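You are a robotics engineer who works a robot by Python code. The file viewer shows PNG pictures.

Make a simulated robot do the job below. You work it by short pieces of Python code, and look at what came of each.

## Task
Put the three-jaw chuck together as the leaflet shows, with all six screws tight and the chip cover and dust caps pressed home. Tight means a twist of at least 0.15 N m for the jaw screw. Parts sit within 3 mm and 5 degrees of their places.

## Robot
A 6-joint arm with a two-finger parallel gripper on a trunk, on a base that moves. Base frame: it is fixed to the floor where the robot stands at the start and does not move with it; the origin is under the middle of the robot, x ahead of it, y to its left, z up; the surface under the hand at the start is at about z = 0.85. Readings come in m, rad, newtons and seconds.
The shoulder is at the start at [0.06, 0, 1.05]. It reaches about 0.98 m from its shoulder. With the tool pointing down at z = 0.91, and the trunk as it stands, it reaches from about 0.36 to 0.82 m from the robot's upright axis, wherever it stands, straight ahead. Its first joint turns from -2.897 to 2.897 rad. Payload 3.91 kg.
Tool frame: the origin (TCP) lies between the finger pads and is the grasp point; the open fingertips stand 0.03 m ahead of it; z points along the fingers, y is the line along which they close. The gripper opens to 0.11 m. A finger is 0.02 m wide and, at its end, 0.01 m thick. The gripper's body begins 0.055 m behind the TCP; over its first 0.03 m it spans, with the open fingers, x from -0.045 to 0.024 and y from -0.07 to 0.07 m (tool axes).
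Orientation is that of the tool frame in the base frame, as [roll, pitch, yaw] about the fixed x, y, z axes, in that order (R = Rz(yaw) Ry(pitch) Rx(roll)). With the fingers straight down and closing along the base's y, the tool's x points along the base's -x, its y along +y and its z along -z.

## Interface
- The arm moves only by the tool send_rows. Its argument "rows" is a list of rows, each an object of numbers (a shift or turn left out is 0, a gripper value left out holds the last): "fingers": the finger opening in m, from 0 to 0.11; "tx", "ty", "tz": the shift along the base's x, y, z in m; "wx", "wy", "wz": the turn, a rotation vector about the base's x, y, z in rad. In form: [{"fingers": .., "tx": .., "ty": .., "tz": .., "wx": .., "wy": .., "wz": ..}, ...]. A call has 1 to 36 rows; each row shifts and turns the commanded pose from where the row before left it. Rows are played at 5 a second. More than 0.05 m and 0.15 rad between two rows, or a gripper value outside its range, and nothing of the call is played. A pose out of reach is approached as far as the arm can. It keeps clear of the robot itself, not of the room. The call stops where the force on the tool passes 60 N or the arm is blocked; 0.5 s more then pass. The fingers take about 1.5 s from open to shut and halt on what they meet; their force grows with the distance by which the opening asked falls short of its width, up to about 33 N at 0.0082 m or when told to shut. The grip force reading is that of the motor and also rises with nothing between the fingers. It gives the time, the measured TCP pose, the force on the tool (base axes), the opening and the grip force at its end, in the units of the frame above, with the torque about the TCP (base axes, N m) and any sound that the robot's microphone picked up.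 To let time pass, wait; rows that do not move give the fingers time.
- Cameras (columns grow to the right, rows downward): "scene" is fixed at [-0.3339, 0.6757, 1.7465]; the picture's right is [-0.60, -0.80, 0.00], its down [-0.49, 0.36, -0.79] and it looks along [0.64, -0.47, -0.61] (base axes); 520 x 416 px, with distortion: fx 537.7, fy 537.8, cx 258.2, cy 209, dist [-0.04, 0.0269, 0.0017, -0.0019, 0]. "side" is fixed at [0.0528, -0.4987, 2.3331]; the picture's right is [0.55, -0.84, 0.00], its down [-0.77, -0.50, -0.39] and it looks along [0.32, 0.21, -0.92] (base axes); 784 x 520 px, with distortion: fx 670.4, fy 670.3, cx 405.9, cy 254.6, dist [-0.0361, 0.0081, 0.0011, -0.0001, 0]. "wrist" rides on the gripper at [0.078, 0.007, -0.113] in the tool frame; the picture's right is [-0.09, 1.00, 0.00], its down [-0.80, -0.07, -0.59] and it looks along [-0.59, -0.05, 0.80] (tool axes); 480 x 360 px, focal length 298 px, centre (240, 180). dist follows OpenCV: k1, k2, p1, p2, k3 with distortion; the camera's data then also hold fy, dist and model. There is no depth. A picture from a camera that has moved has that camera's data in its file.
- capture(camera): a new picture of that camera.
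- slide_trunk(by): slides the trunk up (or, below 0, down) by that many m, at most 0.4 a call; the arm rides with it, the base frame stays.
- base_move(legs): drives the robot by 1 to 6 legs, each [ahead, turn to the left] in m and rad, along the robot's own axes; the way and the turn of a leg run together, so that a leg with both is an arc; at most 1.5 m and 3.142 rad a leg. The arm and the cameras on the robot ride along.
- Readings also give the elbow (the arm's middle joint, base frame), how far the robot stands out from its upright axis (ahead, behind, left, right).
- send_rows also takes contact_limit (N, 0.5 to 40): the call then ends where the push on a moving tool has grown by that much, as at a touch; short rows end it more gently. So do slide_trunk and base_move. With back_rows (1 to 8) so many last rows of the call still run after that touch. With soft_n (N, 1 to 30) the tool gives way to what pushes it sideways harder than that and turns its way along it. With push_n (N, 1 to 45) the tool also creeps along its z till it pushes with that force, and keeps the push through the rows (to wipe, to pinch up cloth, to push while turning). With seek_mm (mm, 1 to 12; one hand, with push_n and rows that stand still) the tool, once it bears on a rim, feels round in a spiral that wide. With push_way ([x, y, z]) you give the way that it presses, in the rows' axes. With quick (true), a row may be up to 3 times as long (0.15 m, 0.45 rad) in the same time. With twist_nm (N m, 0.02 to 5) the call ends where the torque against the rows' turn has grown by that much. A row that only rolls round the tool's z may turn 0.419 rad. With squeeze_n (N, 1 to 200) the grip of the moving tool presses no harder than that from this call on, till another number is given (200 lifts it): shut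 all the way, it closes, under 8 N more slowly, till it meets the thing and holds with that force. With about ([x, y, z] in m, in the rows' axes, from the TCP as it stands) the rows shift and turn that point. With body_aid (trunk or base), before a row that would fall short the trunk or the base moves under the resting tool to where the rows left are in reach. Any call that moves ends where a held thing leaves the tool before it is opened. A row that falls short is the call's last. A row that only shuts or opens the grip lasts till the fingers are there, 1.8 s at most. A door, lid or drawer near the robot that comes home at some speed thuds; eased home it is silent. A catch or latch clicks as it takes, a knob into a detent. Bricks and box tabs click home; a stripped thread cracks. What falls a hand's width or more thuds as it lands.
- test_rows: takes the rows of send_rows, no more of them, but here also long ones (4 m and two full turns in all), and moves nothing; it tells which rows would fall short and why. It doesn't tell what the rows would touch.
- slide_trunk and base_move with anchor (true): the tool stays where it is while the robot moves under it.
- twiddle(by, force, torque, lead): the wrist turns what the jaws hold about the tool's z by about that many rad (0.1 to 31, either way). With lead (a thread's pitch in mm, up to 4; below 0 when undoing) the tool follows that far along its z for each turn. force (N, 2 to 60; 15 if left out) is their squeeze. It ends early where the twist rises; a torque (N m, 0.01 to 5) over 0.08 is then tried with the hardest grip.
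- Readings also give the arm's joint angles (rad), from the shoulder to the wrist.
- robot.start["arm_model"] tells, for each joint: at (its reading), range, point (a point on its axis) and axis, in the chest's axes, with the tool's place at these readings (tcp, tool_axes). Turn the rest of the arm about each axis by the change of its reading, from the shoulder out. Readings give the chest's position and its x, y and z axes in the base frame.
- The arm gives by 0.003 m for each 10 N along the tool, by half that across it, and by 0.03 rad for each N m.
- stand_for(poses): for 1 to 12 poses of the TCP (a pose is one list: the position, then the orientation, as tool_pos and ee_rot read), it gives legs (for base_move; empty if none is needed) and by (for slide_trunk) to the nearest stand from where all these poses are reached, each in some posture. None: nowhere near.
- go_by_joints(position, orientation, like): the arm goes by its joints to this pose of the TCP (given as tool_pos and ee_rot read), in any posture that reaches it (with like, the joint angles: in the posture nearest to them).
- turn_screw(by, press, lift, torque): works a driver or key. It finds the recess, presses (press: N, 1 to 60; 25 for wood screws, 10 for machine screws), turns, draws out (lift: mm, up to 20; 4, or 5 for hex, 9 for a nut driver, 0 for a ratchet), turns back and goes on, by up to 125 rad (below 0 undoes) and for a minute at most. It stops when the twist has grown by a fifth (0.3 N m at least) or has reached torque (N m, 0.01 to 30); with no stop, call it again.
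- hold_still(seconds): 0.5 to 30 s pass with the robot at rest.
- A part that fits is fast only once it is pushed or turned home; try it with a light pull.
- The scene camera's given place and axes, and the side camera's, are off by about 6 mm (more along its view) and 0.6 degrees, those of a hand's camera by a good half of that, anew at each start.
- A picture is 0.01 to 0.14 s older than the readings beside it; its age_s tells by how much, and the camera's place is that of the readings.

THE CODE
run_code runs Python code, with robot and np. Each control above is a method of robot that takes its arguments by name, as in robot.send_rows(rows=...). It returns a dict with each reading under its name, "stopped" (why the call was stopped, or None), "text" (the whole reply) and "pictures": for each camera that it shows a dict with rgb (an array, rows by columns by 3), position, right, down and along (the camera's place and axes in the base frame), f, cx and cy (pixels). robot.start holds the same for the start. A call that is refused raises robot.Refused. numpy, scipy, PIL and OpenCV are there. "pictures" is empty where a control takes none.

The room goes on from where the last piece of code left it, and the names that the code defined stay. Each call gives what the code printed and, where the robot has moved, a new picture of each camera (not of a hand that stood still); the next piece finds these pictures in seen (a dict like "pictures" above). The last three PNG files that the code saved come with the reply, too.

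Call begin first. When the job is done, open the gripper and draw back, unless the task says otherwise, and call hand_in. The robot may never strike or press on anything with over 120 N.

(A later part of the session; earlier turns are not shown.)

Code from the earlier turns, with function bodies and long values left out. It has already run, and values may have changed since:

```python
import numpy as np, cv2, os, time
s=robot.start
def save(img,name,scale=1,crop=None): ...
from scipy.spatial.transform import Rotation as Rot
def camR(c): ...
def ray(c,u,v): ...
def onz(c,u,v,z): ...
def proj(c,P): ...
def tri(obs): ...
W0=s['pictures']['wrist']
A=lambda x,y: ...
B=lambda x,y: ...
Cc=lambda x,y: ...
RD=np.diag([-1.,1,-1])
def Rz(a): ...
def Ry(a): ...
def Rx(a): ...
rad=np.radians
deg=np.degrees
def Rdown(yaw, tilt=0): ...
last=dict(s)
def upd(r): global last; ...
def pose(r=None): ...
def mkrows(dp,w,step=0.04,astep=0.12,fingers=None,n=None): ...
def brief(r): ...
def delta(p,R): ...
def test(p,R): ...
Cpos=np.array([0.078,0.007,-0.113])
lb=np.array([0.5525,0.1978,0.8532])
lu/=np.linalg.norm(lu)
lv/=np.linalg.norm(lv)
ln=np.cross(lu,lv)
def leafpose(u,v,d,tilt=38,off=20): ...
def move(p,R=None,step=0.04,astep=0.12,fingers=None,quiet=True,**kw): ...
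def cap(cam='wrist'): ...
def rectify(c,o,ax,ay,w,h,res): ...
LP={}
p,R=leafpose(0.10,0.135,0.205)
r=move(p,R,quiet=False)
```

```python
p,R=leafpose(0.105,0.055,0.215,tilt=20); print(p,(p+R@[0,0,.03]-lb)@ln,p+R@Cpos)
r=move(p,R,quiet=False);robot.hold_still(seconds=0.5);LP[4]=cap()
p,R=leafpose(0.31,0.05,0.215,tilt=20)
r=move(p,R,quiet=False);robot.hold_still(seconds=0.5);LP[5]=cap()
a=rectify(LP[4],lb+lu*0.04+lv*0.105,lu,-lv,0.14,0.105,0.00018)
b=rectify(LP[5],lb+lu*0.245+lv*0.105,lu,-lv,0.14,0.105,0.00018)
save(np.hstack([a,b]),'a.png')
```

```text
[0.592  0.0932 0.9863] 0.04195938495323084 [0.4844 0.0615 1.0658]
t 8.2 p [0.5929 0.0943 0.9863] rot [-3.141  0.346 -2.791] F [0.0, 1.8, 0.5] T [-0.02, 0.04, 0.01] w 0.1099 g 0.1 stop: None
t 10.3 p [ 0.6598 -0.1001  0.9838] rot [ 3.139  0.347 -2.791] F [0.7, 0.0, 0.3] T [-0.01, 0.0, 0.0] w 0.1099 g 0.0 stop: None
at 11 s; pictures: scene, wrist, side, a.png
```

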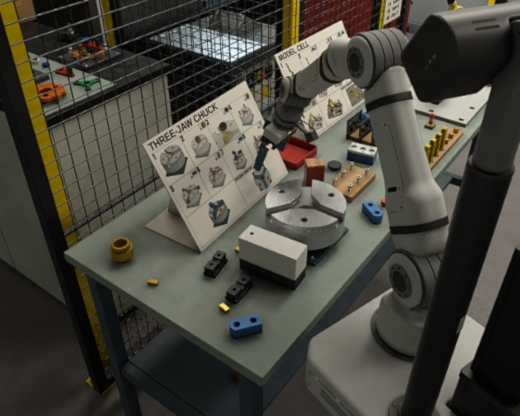

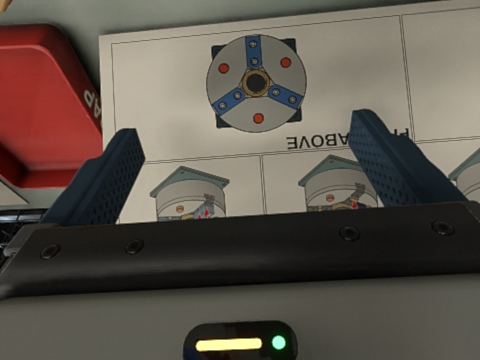

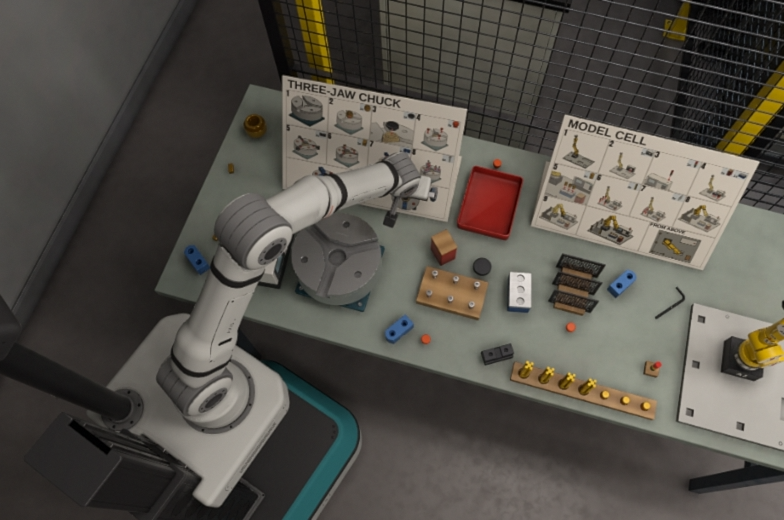

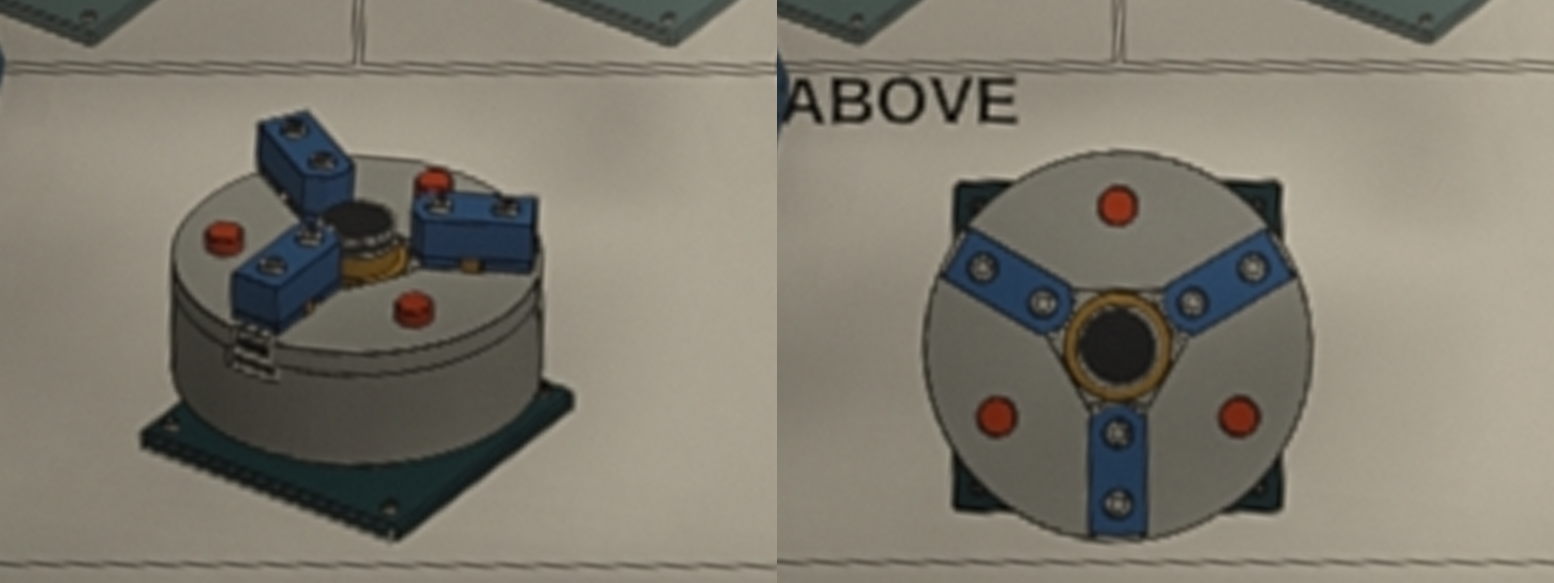

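```python
move([0.62,-0.10,1.08],Rdown(20,10))
r=move([0.46,-0.05,1.06],Rdown(20,0),quiet=False)
robot.hold_still(seconds=0.5)
ims=[cap()];brief(last);ps=[pose()[0]]
for i,d in enumerate([(0.01,0,0),(0,0.01,0),(0,0,0.01),(-0.01,0,0),(0,-0.01,0),(0,0,-.01)]):
    d=np.array(d)
    upd(robot.send_rows(rows=mkrows(d,np.zeros(3))));upd(robot.send_rows(rows=mkrows(-d,np.zeros(3))))
    p1=pose()[0]
    robot.hold_still(seconds=0.5)
    ims.append(cap());ps.append(pose()[0])
    g0=cv2.cvtColor(ims[0]['rgb'],cv2.COLOR_RGB2GRAY)[0:110,130:350].astype(np.float32);g1=cv2.cvtColor(ims[-1]['rgb'],cv2.COLOR_RGB2GRAY)[0:110,130:350].astype(np.float32)
    M=np.eye(2,3,dtype=np.float32);cv2.findTransformECC(g0,g1,M,cv2.MOTION_TRANSLATION)
    print(p1,ps[-1],last['ee_rot'],last['joint angles'],M[:,2],last['chest position'])
print({a:b for a,b in ims[-1].items() if a!='rgb'})
```

```text
t 13.2 p [ 0.4605 -0.0511  1.0615] rot [ 3.141  0.002 -2.791] F [0.0, 0.9, 0.0] T [0.01, 0.03, 0.04] w 0.1099 g 0.1 stop: None
t 13.2 p [ 0.4605 -0.0511  1.0615] rot [ 3.141  0.002 -2.791] F [0.0, 0.9, 0.0] T [0.01, 0.03, 0.04] w 0.1099 g 0.1 stop: None
[ 0.4622 -0.0505  1.0627] [ 0.4622 -0.0505  1.0627] [3.14, 0.0, -2.791] [0.127, 0.099, 0.0, 2.068, 0.003, 0.972, -0.48] [ 0.203  -0.5168] [0.001, 0.0003, 1.0494]
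[ 0.4614 -0.0505  1.0612] [ 0.4614 -0.0505  1.0612] [3.138, 0.002, -2.791] [0.126, 0.099, 0.0, 2.072, 0.003, 0.972, -0.478] [-1.8667 -0.1907] [0.0006, 0.0002, 1.0494]
[ 0.4608 -0.0486  1.0613] [ 0.4608 -0.0486  1.0613] [3.14, 0.0, -2.791] [0.126, 0.099, 0.0, 2.07, 0.003, 0.972, -0.478] [-0.6547  0.9843] [0.0004, 0.0004, 1.0495]
[ 0.4583 -0.0496  1.0606] [ 0.4583 -0.0496  1.0606] [3.14, 0.0, -2.791] [0.127, 0.096, 0.0, 2.075, 0.003, 0.972, -0.48] [-0.6237  2.742 ] [0.0003, 0.0003, 1.0494]
[ 0.4596 -0.0515  1.0616] [ 0.4596 -0.0515  1.0616] [3.14, 0.0, -2.791] [0.127, 0.096, 0.0, 2.073, 0.002, 0.972, -0.478] [-0.1865  2.3925] [0.0006, 0.0002, 1.0494]
[ 0.4592 -0.0503  1.0615] [ 0.4592 -0.0503  1.0615] [3.14, 0.002, -2.791] [0.126, 0.096, 0.0, 2.077, 0.003, 0.969, -0.478] [-1.1659  2.4117] [0.0008, 0.0003, 1.0494]
{'position': array([ 0.3835, -0.0713,  1.1737]), 'right': array([-0.2591,  0.9658,  0.002 ]), 'down': array([0.7766, 0.2071, 0.595 ]), 'along': array([ 0.5742,  0.1557, -0.8038]), 'f': 298.4, 'cx': 240.0, 'cy': 180.0, 'age_s': 0.037}
at 24 s; pictures: scene, wrist, side
```

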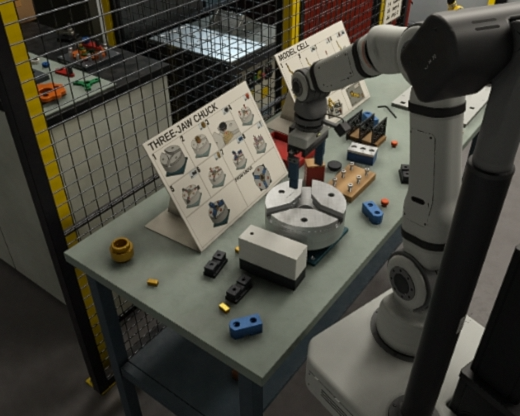

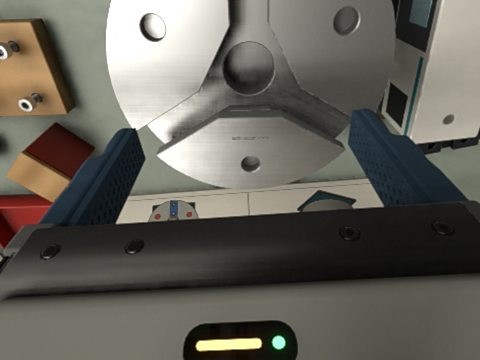

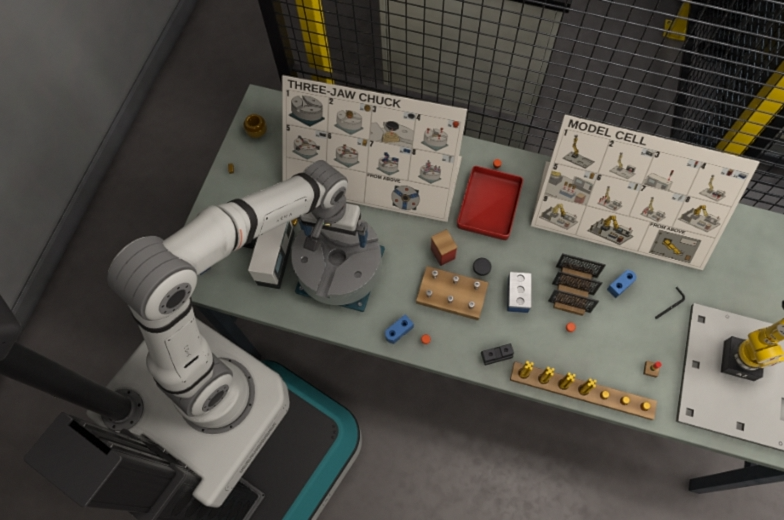

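```python
AM=s['arm_model']
def fk(q,par=None):
    R=np.eye(3);t=np.zeros(3)
    for i in range(7):
        ax=np.array(AM['axis'][i]);
        if np.linalg.norm(ax)<.5: continue
        ax=ax/np.linalg.norm(ax);pt=np.array(AM['point'][i])
        Ri=Rot.from_rotvec(ax*(q[i]-AM['at'][i])).as_matrix()
        t=t+R@(pt-Ri@pt);R=R@Ri
    return R@np.array(AM['tcp'])+t,R@RD
qs=[[0.127, 0.099, 0.0, 2.068, 0.003, 0.972, -0.48],[0.126, 0.099, 0.0, 2.072, 0.003, 0.972, -0.478],[0.126, 0.099, 0.0, 2.07, 0.003, 0.972, -0.478],[0.127, 0.096, 0.0, 2.075, 0.003, 0.972, -0.48],[0.127, 0.096, 0.0, 2.073, 0.002, 0.972, -0.478],[0.126, 0.096, 0.0, 2.077, 0.003, 0.969, -0.478]]
Rc_t=pose()[1].T@camR(ims[-1]); tc_t=pose()[1].T@(ims[-1]['position']-pose()[0]); print(Rc_t,tc_t)
for q,im in zip(qs,ims[1:]):
    p,R=fk(q);p=p+[0,0,1.05]
    c=dict(position=p+R@tc_t,right=R@Rc_t[:,0],down=R@Rc_t[:,1],along=R@Rc_t[:,2],f=298.4,cx=240,cy=180)
    print(p,Rot.from_matrix(R).as_euler('xyz'),proj(c,[0.453,-0.05,0.955]),proj(im,[0.453,-0.05,0.955]))
print(last['joint angles'],type(last['joint angles']))
```

```text
[[-0.0884 -0.8017 -0.5912]
 [ 0.9961 -0.0713 -0.0523]
 [-0.0002 -0.5935  0.8049]] [ 0.0781  0.0065 -0.1123]
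[ 0.4618 -0.0509  1.063 ] [ 3.1407  0.0036 -2.7903] [[244.6948  78.0777]] [[244.3068  78.7879]]
[ 0.4604 -0.0503  1.0617] [ 3.1388  0.     -2.7913] [[243.1647  80.9137]] [[242.68    78.5924]]
[ 0.4611 -0.0504  1.0624] [ 3.1397  0.0018 -2.7913] [[243.6682  79.3893]] [[243.1226  79.9171]]
[ 0.4592 -0.0505  1.0619] [ 3.1388  0.0001 -2.7903] [[243.0564  82.5128]] [[243.3889  82.6709]]
[ 0.4599 -0.0508  1.0626] [ 3.1405  0.0014 -2.7917] [[243.871   81.1233]] [[243.7771  82.1464]]
[ 0.4591 -0.0501  1.0613] [ 3.1393  0.0009 -2.7913] [[242.5307  82.6587]] [[242.8985  82.2657]]
[0.126, 0.096, 0.0, 2.077, 0.003, 0.969, -0.478] <class 'list'>
at 24 s; pictures: none, as the robot has not moved
```

```python
for im,p in zip(ims,ps):
    Rt=camR(im)@Rc_t.T
    print(im['position'],im['position']-Rt@tc_t,p,Rot.from_matrix(Rt).as_euler('xyz'))
R0=pose(s)[1]
print(R0.T@camR(W0),R0.T@(W0['position']-pose(s)[0]))
print(repr(ims[-1]['position'][0]),repr(ims[-1]['along'][0]))
```

```text
[ 0.3857 -0.0706  1.1745] [ 0.4613 -0.0496  1.0623] [ 0.4605 -0.0511  1.0615] [ 3.1394  0.0016 -2.791 ]
[ 0.3861 -0.0718  1.1749] [ 0.4617 -0.0508  1.0626] [ 0.4622 -0.0505  1.0627] [ 3.1393  0.0011 -2.791 ]
[ 0.3859 -0.0708  1.1747] [ 0.4615 -0.0496  1.0625] [ 0.4614 -0.0505  1.0612] [ 3.1391  0.0017 -2.7895]
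[ 0.385  -0.0713  1.1745] [ 0.4607 -0.0502  1.0623] [ 0.4608 -0.0486  1.0613] [ 3.1391  0.0021 -2.7907]
[ 0.3834 -0.0717  1.1734] [ 0.4591 -0.0507  1.0612] [ 0.4583 -0.0496  1.0606] [ 3.14    0.002  -2.7911]
[ 0.3837 -0.0719  1.1738] [ 0.4594 -0.0509  1.0616] [ 0.4596 -0.0515  1.0616] [ 3.14    0.0021 -2.7911]
[ 0.3835 -0.0713  1.1737] [ 0.4592 -0.0503  1.0615] [ 0.4592 -0.0503  1.0615] [ 3.14   0.002 -2.791]
[[-0.0891 -0.8012 -0.5918]
 [ 0.996  -0.0724 -0.0519]
 [-0.0013 -0.594   0.8044]] [ 0.078   0.0061 -0.1127]
np.float64(0.3835) np.float64(0.5742)
at 24 s; pictures: none, as the robot has not moved
```

```python
LOG=[]
def snap(tag='',wait=True):
    if wait: upd(robot.hold_still(seconds=0.5))
    c=dict(cap()); c['tp'],c['tR']=pose(); c['q']=last['joint angles']; c['tag']=tag; c['chest']=last['chest position'];c['w']=last['gripper_width'];c['base']=last['robot x, y, heading']
    LOG.append(c); return c
move([0.46,-0.1,1.25],Rdown(0,0))
print(test([0.6,-0.5,1.3],Rdown(-70,35)))
r=move([0.6,-0.5,1.3],Rdown(-70,35),quiet=False)
c=snap('far')
save(c['rgb'][::-1,::-1][130:],'a.png',3)
```

```text
every row is in reach
t 27.9 p [ 0.5986 -0.4998  1.3003] rot [-3.134  0.605  1.92 ] F [0.3, -0.3, 0.7] T [0.0, 0.01, 0.01] w 0.1099 g 0.1 stop: None
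at 28 s; pictures: scene, wrist, side, a.png
```

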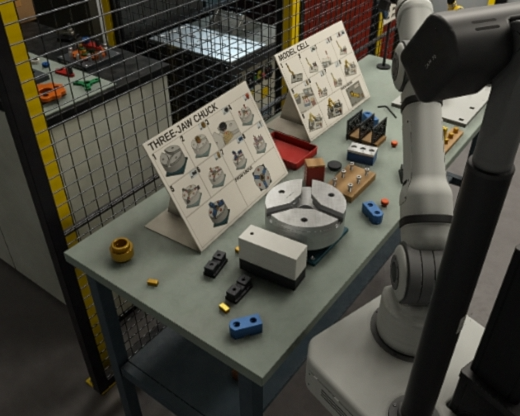

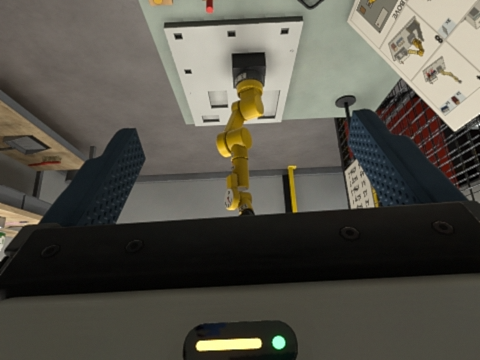

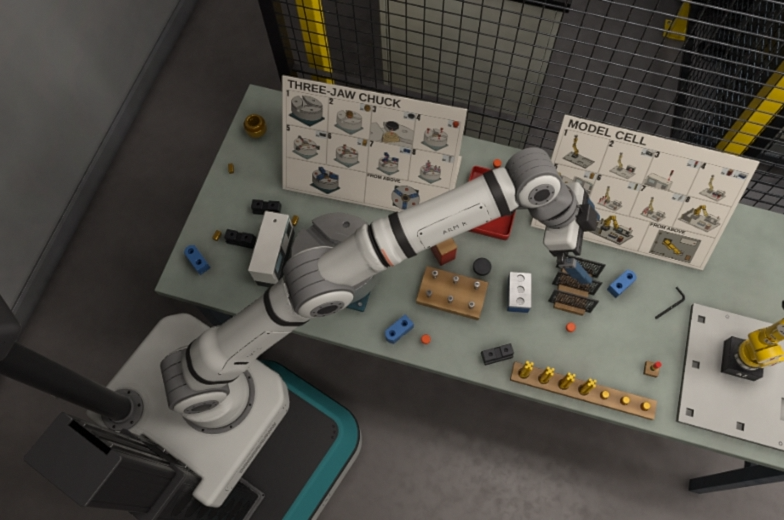

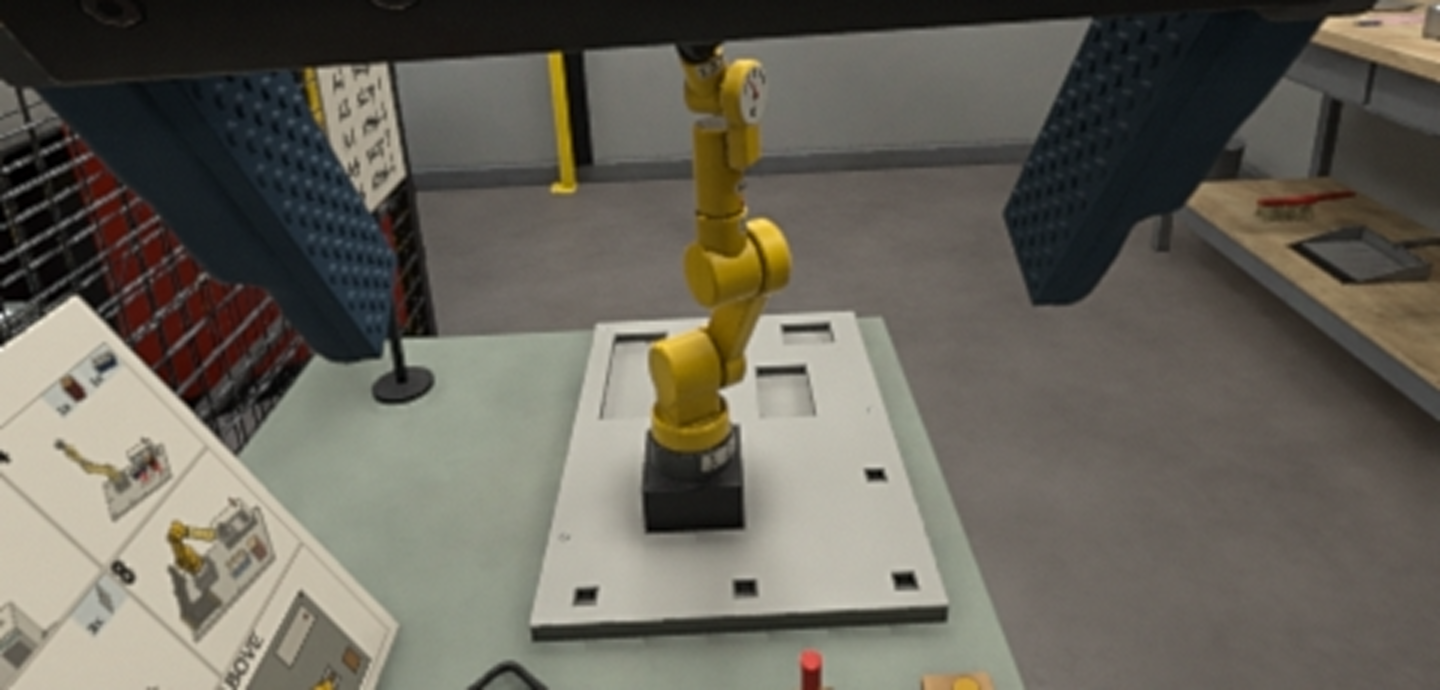

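```python
r=move([0.62,-0.56,1.13],Rdown(-50,15),quiet=False)
c1=snap('right1')
r=move([0.52,-0.36,1.05],Rdown(-40,-10),quiet=False)
c2=snap('right2')
save(c1['rgb'][::-1,::-1][130:],'a.png',3)
save(c2['rgb'][::-1,::-1][130:],'b.png',3)
```

```text
t 29.6 p [ 0.6132 -0.5436  1.1714] rot [-3.134  0.352  2.188] F [-0.7, -0.2, 0.0] T [0.01, -0.03, 0.04] w 0.1099 g 0.1 stop: None
t 32.1 p [ 0.5206 -0.3602  1.0493] rot [-3.136 -0.174  2.44 ] F [0.1, -0.3, 0.1] T [0.0, 0.0, 0.0] w 0.1099 g 0.1 stop: None
at 33 s; pictures: scene, wrist, side, a.png, b.png
```

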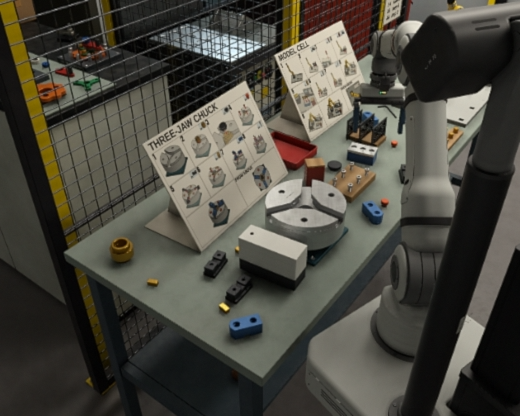

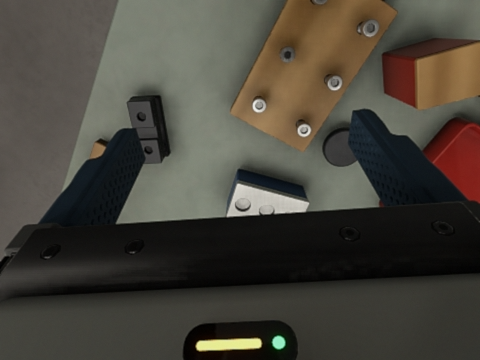

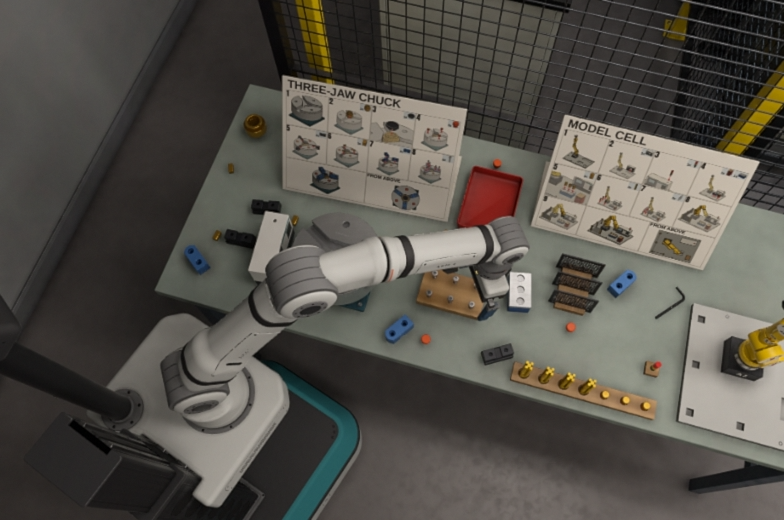

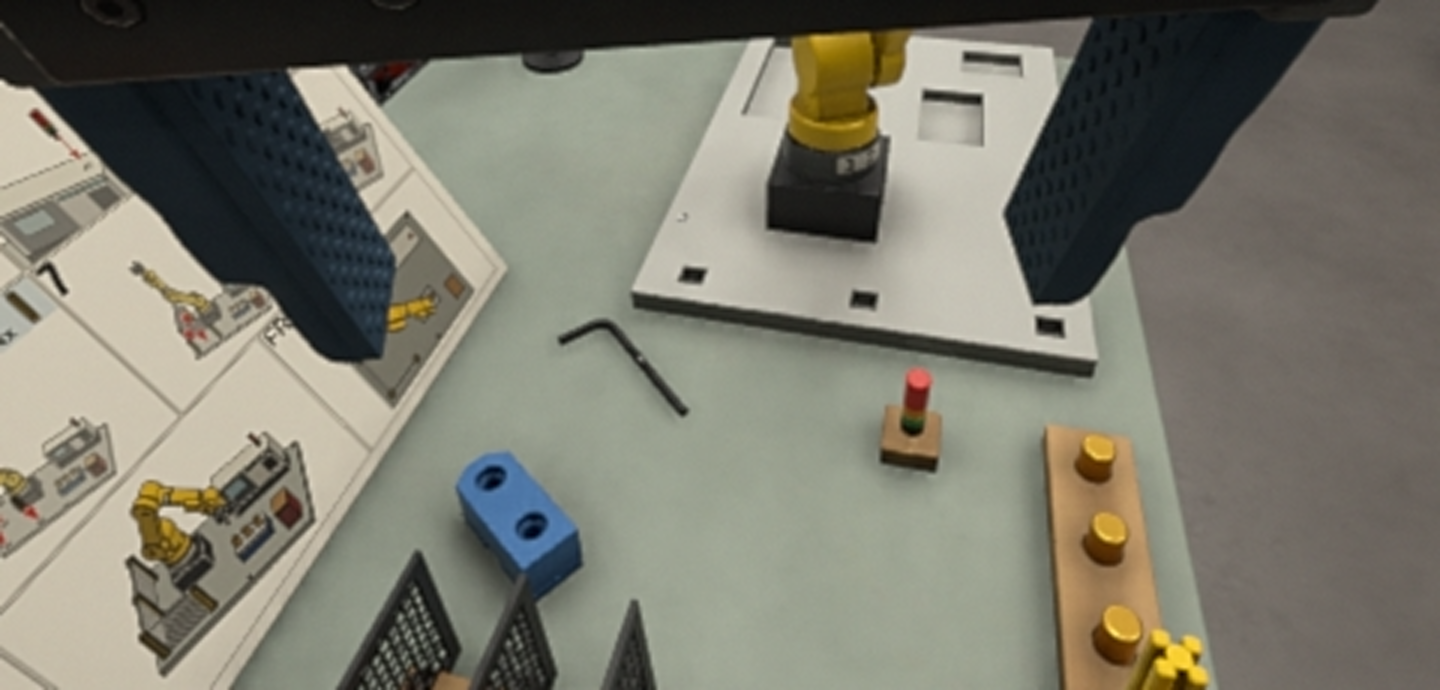

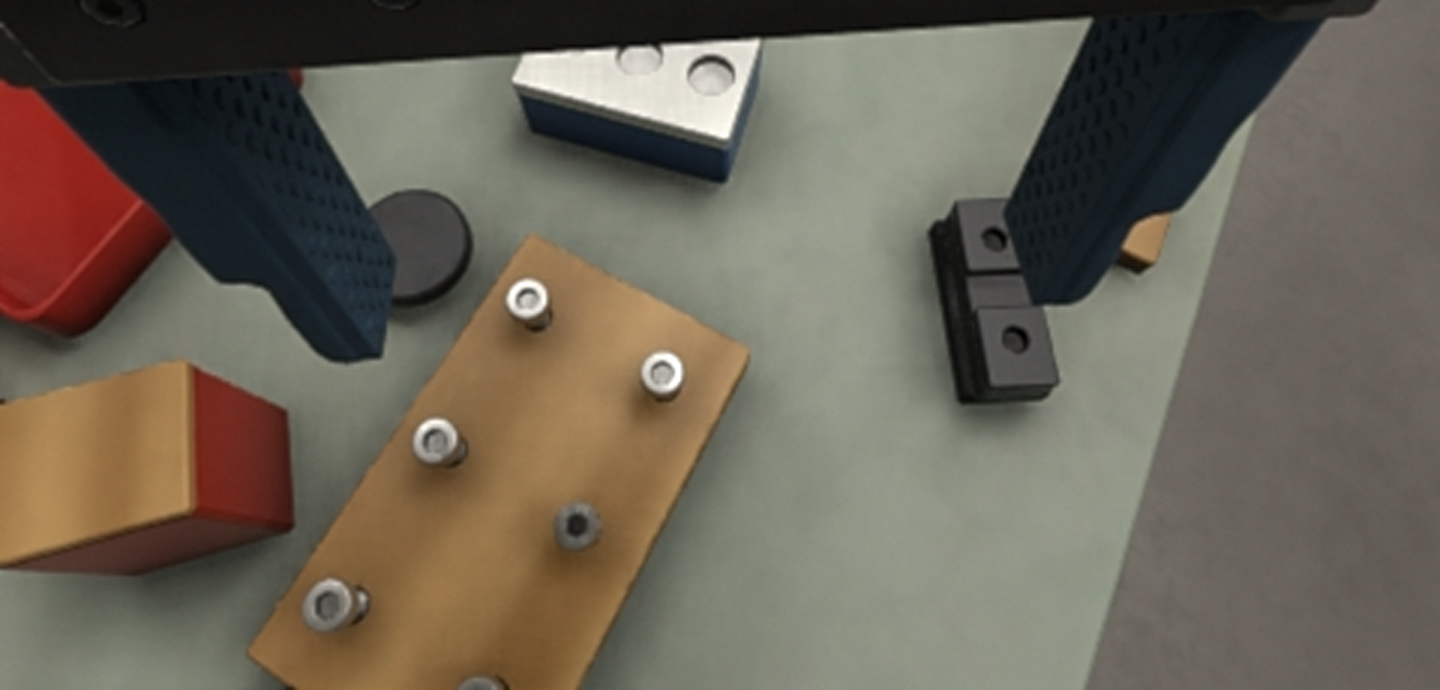

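```python
move([0.5,-0.2,1.12],Rdown(0,0))
CAL=[]
ctr=np.array([0.453,-0.05,0.956])
for yaw,tilt,d in [(20,0,.13),(70,0,.13),(120,0,.13),(150,0,.10),(100,-15,.10),(20,-18,.12),(20,20,.12),(20,0,.20),(-40,0,.13),(-90,0,.13),(-140,0,.13),(-160,0,.10),(-100,15,.12),(-40,-15,.09),(20,0,.08)]:
    R=Rdown(yaw,tilt);p=ctr-R[:,2]*d
    r=move(p,R,astep=0.14)
    c=snap('cal');CAL.append(c)
    print(yaw,tilt,np.round((c['tp']-p)*1000,1),np.round(deg(Rot.from_matrix(c['tR']@R.T).as_rotvec()),2))
def mosaic(ims,cols):
    ims=list(ims)
    while len(ims)%cols: ims.append(np.zeros_like(ims[0]))
    return np.vstack([np.hstack(ims[i:i+cols]) for i in range(0,len(ims),cols)])
save(mosaic([c['rgb'][:220,60:420] for c in CAL],4),'a.png')
```

```text
20 0 [ 0.7  0.8 -0.6] [ 0.02  0.37 -0.31]
70 0 [0.3 1.7 1.2] [0.07 0.01 0.57]
120 0 [-0.6  0.1 -0.5] [ 0.12  0.24 -0.05]
150 0 [ 0.8 -0.3 -0.9] [ 0.14 -0.28 -0.37]
100 -15 [-0.3 -0.1  0.7] [-0.02  0.03  0.06]
20 -18 [ 1.5 -0.4  0.7] [0.02 0.36 0.21]
20 20 [-2.8  0.9 -0.2] [ 0.22 -0.34  0.06]
20 0 [0.5 0.5 2.5] [-0.32 -0.24 -0.03]
-40 0 [ 1.  -1.3 -2.7] [ 0.26  0.08 -0.2 ]
-90 0 [-0.6 -0.9  1.4] [-0.    0.15  0.01]
-140 0 [ 0.   0.4 -2.2] [-0.31  0.04  0.28]
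-160 0 [-0.1  0.3  0. ] [ 0.05 -0.23 -0.18]
-100 15 [ 0.4  0.8 -0.3] [-0.11  0.11  0.08]
-40 -15 [-0.9 -1.  -0.1] [ 0.02  0.07 -0.13]
20 0 [2.1 0.5 1. ] [ 0.04 -0.17  0.09]
at 67 s; pictures: scene, wrist, side, a.png
```

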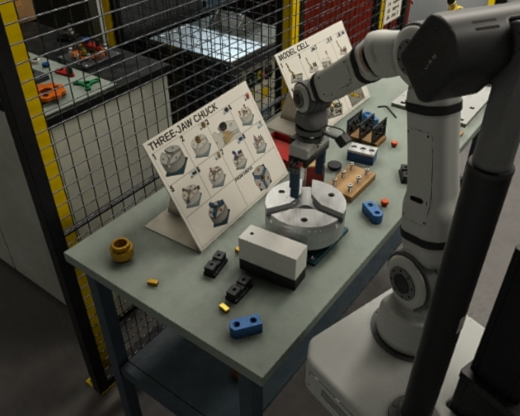

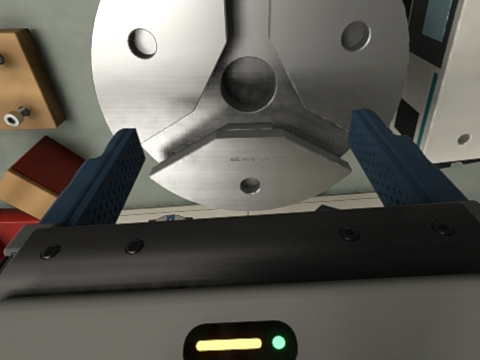

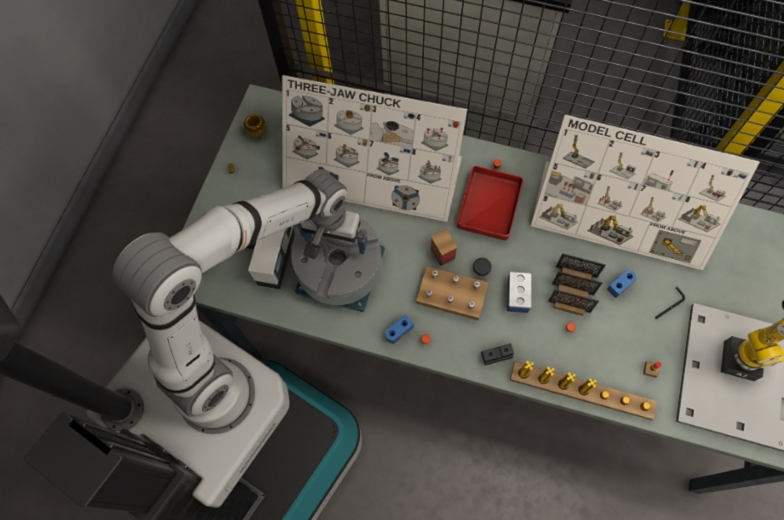

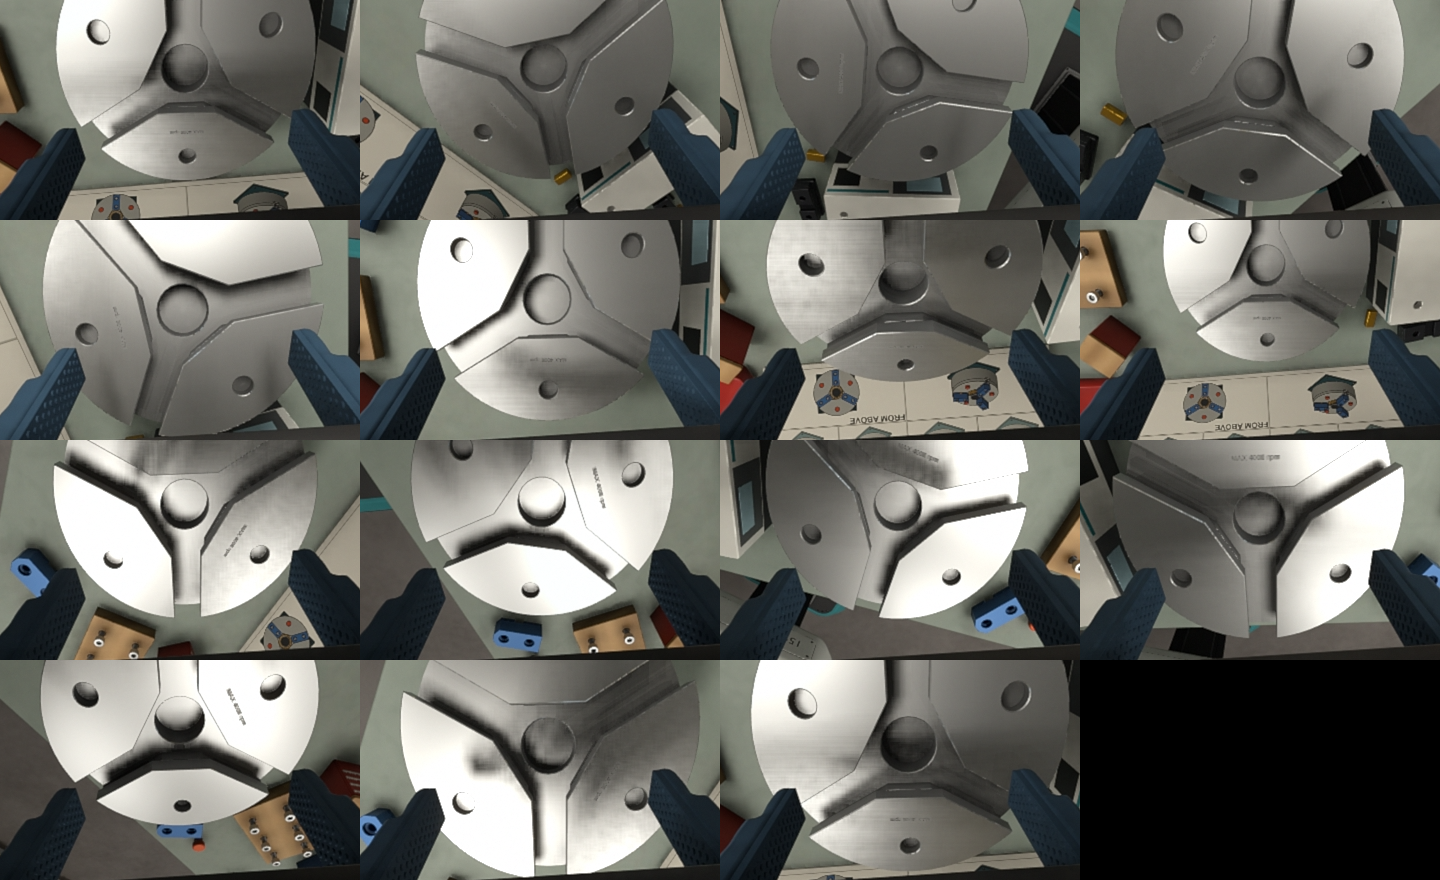

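```python
def topview(c,center,size=0.24,res=0.0004,ang=0,grid=0.02):
    # image up = +x rotated by ang, image right = -y
    ex=Rz(rad(ang))@[1,0,0];ey=Rz(rad(ang))@[0,1,0]
    if np.isscalar(size): size=(size,size)
    o=np.array(center)+ex*size[1]/2+ey*size[0]/2
    im=rectify(c,o,-ey,-ex,size[0],size[1],res)
    if grid:
        h,w=im.shape[:2]
        for i in np.arange(-20,21):
            for j in np.arange(-20,21):
                x=int(round((size[0]/2+i*grid)/res));y=int(round((size[1]/2+j*grid)/res))
                if 0<=x<w and 0<=y<h: cv2.drawMarker(im,(x,y),(255,0,0) if i==0 and j==0 else (0,255,0),cv2.MARKER_CROSS,5)
    return im
save(mosaic([topview(CAL[i],[0.453,-0.05,0.956],0.24,0.0005,20) for i in (0,5,7,2,9,10)],3),'a.png')
```

```text
at 67 s; pictures: a.png
```

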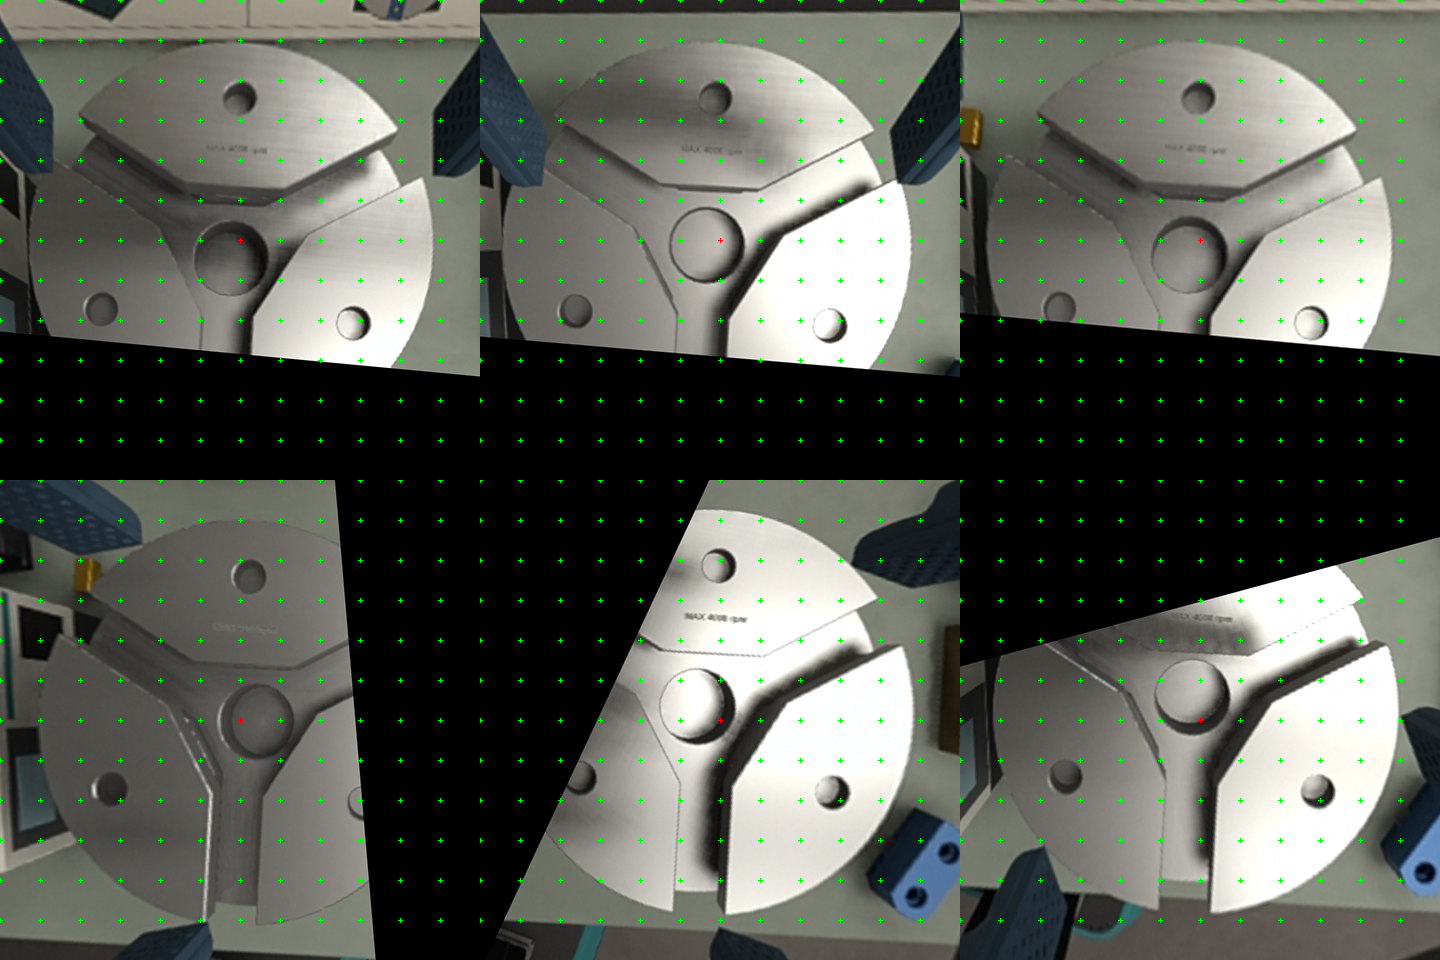

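```python
from scipy.optimize import least_squares
from scipy.ndimage import map_coordinates, gaussian_filter
Rc0=np.array([[-0.0885,-0.8016,-0.5913],[0.9961,-0.0717,-0.0521],[-0.0005,-0.5936,0.8048]]);u_,_,v_=np.linalg.svd(Rc0);Rc0=u_@v_
tc0=np.array([0.078,0.0066,-0.1127])
def toolpose(c):
    # mean of camera-derived and tool readings
    Rt=camR(c)@Rc0.T; pt=c['position']-Rt@tc0
    if 'tp' not in c: return pt,Rt
    R=Rot.from_matrix([Rt,c['tR']]).mean([2,1]).as_matrix()
    return (2*pt+c['tp'])/3,R
def mkcam(p,R,he,rgb=None,f=298.4):
    Rc=R@Rc0@Rot.from_rotvec(he[3:6]).as_matrix();pc=p+R@(tc0+he[:3])
    return dict(position=pc,right=Rc[:,0],down=Rc[:,1],along=Rc[:,2],f=f,cx=239.5,cy=179.5,rgb=rgb,Rm=Rc,tp=p,tR=R)
def fproj(c,P):
    q=(P-c['position'])@c['Rm']; return np.c_[q[:,0]/q[:,2]*c['f']+c['cx'],q[:,1]/q[:,2]*c['f']+c['cy']]
# static mask of the open gripper
MASK=np.ones((360,480),np.uint8)
cv2.fillPoly(MASK,[np.array([[0,245],[35,215],[80,155],[100,148],[115,124],[140,124],[150,158],[122,216],[380,200],[345,145],[348,106],[376,106],[395,130],[418,134],[465,195],[480,195],[480,360],[0,360]])],0)
def circ(c,r,n,a0=0,a1=360):
    a=rad(a0+(a1-a0)*(np.arange(n)+.5)/n);P=np.c_[c[0]+r*np.cos(a),c[1]+r*np.sin(a),np.full(n,c[2])];T=np.c_[-np.sin(a),np.cos(a),np.zeros(n)];return P,T
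def seg(a,b,n,m=0.08):
    a=np.array(a,float);b=np.array(b,float);t=m+(1-2*m)*(np.arange(n)+.5)/n;return a+t[:,None]*(b-a),np.tile((b-a)/np.linalg.norm(b-a),(n,1))
def cat(L): return np.vstack([l[0] for l in L]),np.vstack([l[1] for l in L])
def chuck_edges(g):
    Rh,rh,Ro,w,d=g[:5];L=[]
    for k in range(3):
        M=Rz(rad(120*k));l=[circ([Rh,0,0],rh,24),circ([0,0,0],Ro,40,-51,51)]
        for sg in (1,-1):
            e=np.array([.5,sg*.8660254,0]);n=np.array([.8660254,-sg*.5,0])
            t0=(d-w*.8660254)/.5
            l.append(seg(e*t0+n*w,e*0.098+n*w,16))
        y=(e*t0+n*w)[1];l.append(seg([d,-y,0],[d,y,0],12))
        P,T=cat(l);L.append((P@M.T,T@M.T))
    return cat(L)
def gray(c): return gaussian_filter(np.sqrt(c['rgb'].astype(np.float32)/255),(0.5,0.5,0))
def findedges(c,G,P,T,rng=3,mask=MASK,sig=None,thr=0.012):
    uv=fproj(c,P);t=fproj(c,P+T*1e-4)-uv;t/=np.linalg.norm(t,axis=1,keepdims=True);n=np.c_[-t[:,1],t[:,0]]
    ss=np.arange(-rng-.5,rng+.51,.25);prof=0
    for o in (-1,0,1):
        X=uv[:,None]+n[:,None]*ss[None,:,None]+t[:,None]*o*.8
        prof=prof+np.stack([map_coordinates(G[...,k],[X[...,1],X[...,0]],order=1,mode='nearest') for k in range(3)],-1)/3
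    gr=np.linalg.norm(prof[:,4:]-prof[:,:-4],axis=-1)/1.732;s2=ss[2:-2]
    wg=gr*np.exp(-s2**2/(2*(sig or rng)**2));i=np.clip(wg.argmax(1),1,len(s2)-2);ar=np.arange(len(P))
    # centroid about the peak
    idx=np.clip(i[:,None]+np.arange(-3,4),0,len(s2)-1);gg=gr[ar[:,None],idx];gg=np.maximum(gg-0.6*gg.max(1,keepdims=True),0)+1e-9
    off=(gg*s2[idx]).sum(1)/gg.sum(1);st=gr[ar,i]
    ui=np.round(uv).astype(int);ok=(ui[:,0]>3)&(ui[:,0]<476)&(ui[:,1]>3)&(ui[:,1]<356)
    ok[ok]=mask[ui[ok,1],ui[ok,0]]>0
    ok&=(st>thr)&(abs(off)<rng-.4)
    return uv+n*off[:,None],n,ok,st
def place(PT,x):
    M=Rz(x[3]);return PT[0]@M.T+x[:3],PT[1]@M.T
g=np.array([0.072,0.008,0.1,0.013,0.028]);X=np.array([0.453,-0.047,0.956,rad(17)]);he=np.zeros(6)
for c in CAL: c['G']=gray(c); c['p0'],c['R0']=toolpose(c)
# coarse: 2D shift search
obs=[]
for c in CAL:
    cam=mkcam(c['p0'],c['R0'],he);P,T=place(chuck_edges(g),X);uv=fproj(cam,P)
    t=fproj(cam,P+T*1e-4)-uv;t/=np.linalg.norm(t,axis=1,keepdims=True);n=np.c_[-t[:,1],t[:,0]]
    Gs=gaussian_filter(c['G'].mean(2),1.0);gy,gx=np.gradient(Gs);best=(0,)
    ok=(uv[:,1]>0)&(uv[:,1]<200)
    for dx in range(-14,15):
        for dy in range(-14,15):
            q=uv[ok]+[dx,dy];v=np.abs(map_coordinates(gx,[q[:,1],q[:,0]],order=1)*n[ok,0]+map_coordinates(gy,[q[:,1],q[:,0]],order=1)*n[ok,1])
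            sc=np.minimum(v,0.02).sum()
            if sc>best[0]:best=(sc,dx,dy)
    c['sh']=best[1:];print(best,end=' ')
    cam['cx']+=best[1];cam['cy']+=best[2];obs.append(findedges(cam,c['G'],P,T,3))
N=len(CAL)
def unpack(v): return v[:6],v[6:10],v[10:15],v[15:].reshape(-1,6)
def camof(c,he,d): return mkcam(c['p0']+d[:3],Rot.from_rotvec(d[3:]).as_matrix()@c['R0'],he,c['rgb'])
def res(v):
    he,X,g,D=unpack(v);P,T=place(chuck_edges(g),X);out=[]
    for c,d,o in zip(CAL,D,obs):
        e=((fproj(camof(c,he,d),P)-o[0])*o[1]).sum(1)[o[2]]/0.35
        out.append(np.sign(e)*np.sqrt(np.log1p(e*e))*0.5)
        out.append(d/[.0005,.0005,.0005,.001,.001,.001])
    out.append(he/[.004,.004,.004,.008,.008,.008])
    return np.concatenate(out)
v=np.r_[he,X,g,np.zeros(6*N)]
for it,rng in enumerate([3,3,2,2]):
    v=least_squares(res,v,x_scale=0.001,max_nfev=25).x;he,X,g,D=unpack(v);P,T=place(chuck_edges(g),X)
    obs=[findedges(camof(c,he,d),c['G'],P,T,rng) for c,d in zip(CAL,D)]
    print('\n',he*1000,X[:3],deg(X[3]),g*1000)
print(np.round(D*1000,2))
def overlay(cam,P,scale=3,crop=(60,0,420,220),col=(255,0,0),img=None):
    x0,y0,x1,y1=crop
    im=cv2.resize(cam['rgb'][y0:y1,x0:x1],None,fx=scale,fy=scale,interpolation=cv2.INTER_CUBIC) if img is None else img
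    for u,w in fproj(cam,P): 
        if abs(u)<2000 and abs(w)<2000: cv2.circle(im,(int(((u-x0+.5)*scale-.5)*16),int(((w-y0+.5)*scale-.5)*16)),14,col,-1,cv2.LINE_AA,4)
    return im
save(mosaic([overlay(camof(CAL[i],he,D[i]),P,2) for i in (1,6,9,14)],2),'a.png')
```

```text
(np.float64(4.358062310231163), 3, -2) (np.float64(3.5777543766869093), 3, 0) (np.float64(3.663958047233227), 1, -1) (np.float64(3.4391474288815873), 0, -2) (np.float64(3.8102724033418687), 1, -3) (np.float64(3.765055618642801), 3, -3) (np.float64(4.689892740124696), 3, 0) (np.float64(4.114060978780035), 3, -2) (np.float64(4.3907848129613605), 2, -2) (np.float64(4.175184412993561), 2, -2) (np.float64(3.820418190237755), 0, -1) (np.float64(3.900628909616693), 3, -1) (np.float64(4.705277999054481), 2, -2) (np.float64(3.2066701696154056), -1, -5) (np.float64(3.438518395123106), 2, -1) 
 [-2.5107 -1.8721 -1.5544 -0.3755 -0.6659 -1.8147] [ 0.4529 -0.0469  0.96  ] 16.901236643495945 [ 72.1582   7.9476 100.3099  12.6553  28.7965]

 [-3.0751 -1.6695 -0.8657  0.0038 -3.1579  1.0792] [ 0.453  -0.0469  0.9605] 16.64361862398898 [71.9823  8.0638 99.9238 12.5279 28.7273]

 [-3.1541 -1.8053 -0.8211  0.2271 -2.6769  1.0994] [ 0.453  -0.0469  0.9605] 16.64596253240054 [71.9599  8.0742 99.882  12.5207 28.728 ]

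 [-3.1381 -1.8015 -0.8432  0.1634 -2.8367  1.4679] [ 0.453  -0.0469  0.9605] 16.622906011059122 [71.9648  8.0651 99.8728 12.5137 28.7141]
[[-0.33  0.17  0.71 -0.03 -0.01 -0.33]
 [ 0.16 -0.71 -1.03 -0.68 -0.11 -0.47]
 [ 0.12  0.54 -0.24  0.17 -0.17 -0.46]
 [-0.94 -0.26  0.26 -0.66  0.37 -0.59]
 [-0.12  0.06  0.5  -0.18 -0.24 -0.42]
 [ 0.29 -0.9  -0.05 -0.57 -0.43  0.46]
 [-0.3  -0.04 -0.15 -0.61  0.11  0.53]
 [ 0.15 -0.23  0.01 -0.32 -0.36  0.31]
 [ 0.29  0.63  0.08  0.39 -0.44  0.28]
 [ 0.3  -0.07 -0.11 -0.1  -0.06  0.38]
 [ 0.15 -0.32  0.27 -0.48 -0.22  0.64]
 [-0.5   1.11  0.3   0.25  0.14  0.88]
 [ 0.29 -0.28  0.17 -0.31 -0.23  0.25]
 [ 0.37  0.66 -0.26  0.11 -0.1  -0.1 ]
 [ 0.06 -0.38 -0.47  0.08  0.07 -1.24]]
at 67 s; pictures: a.png
```

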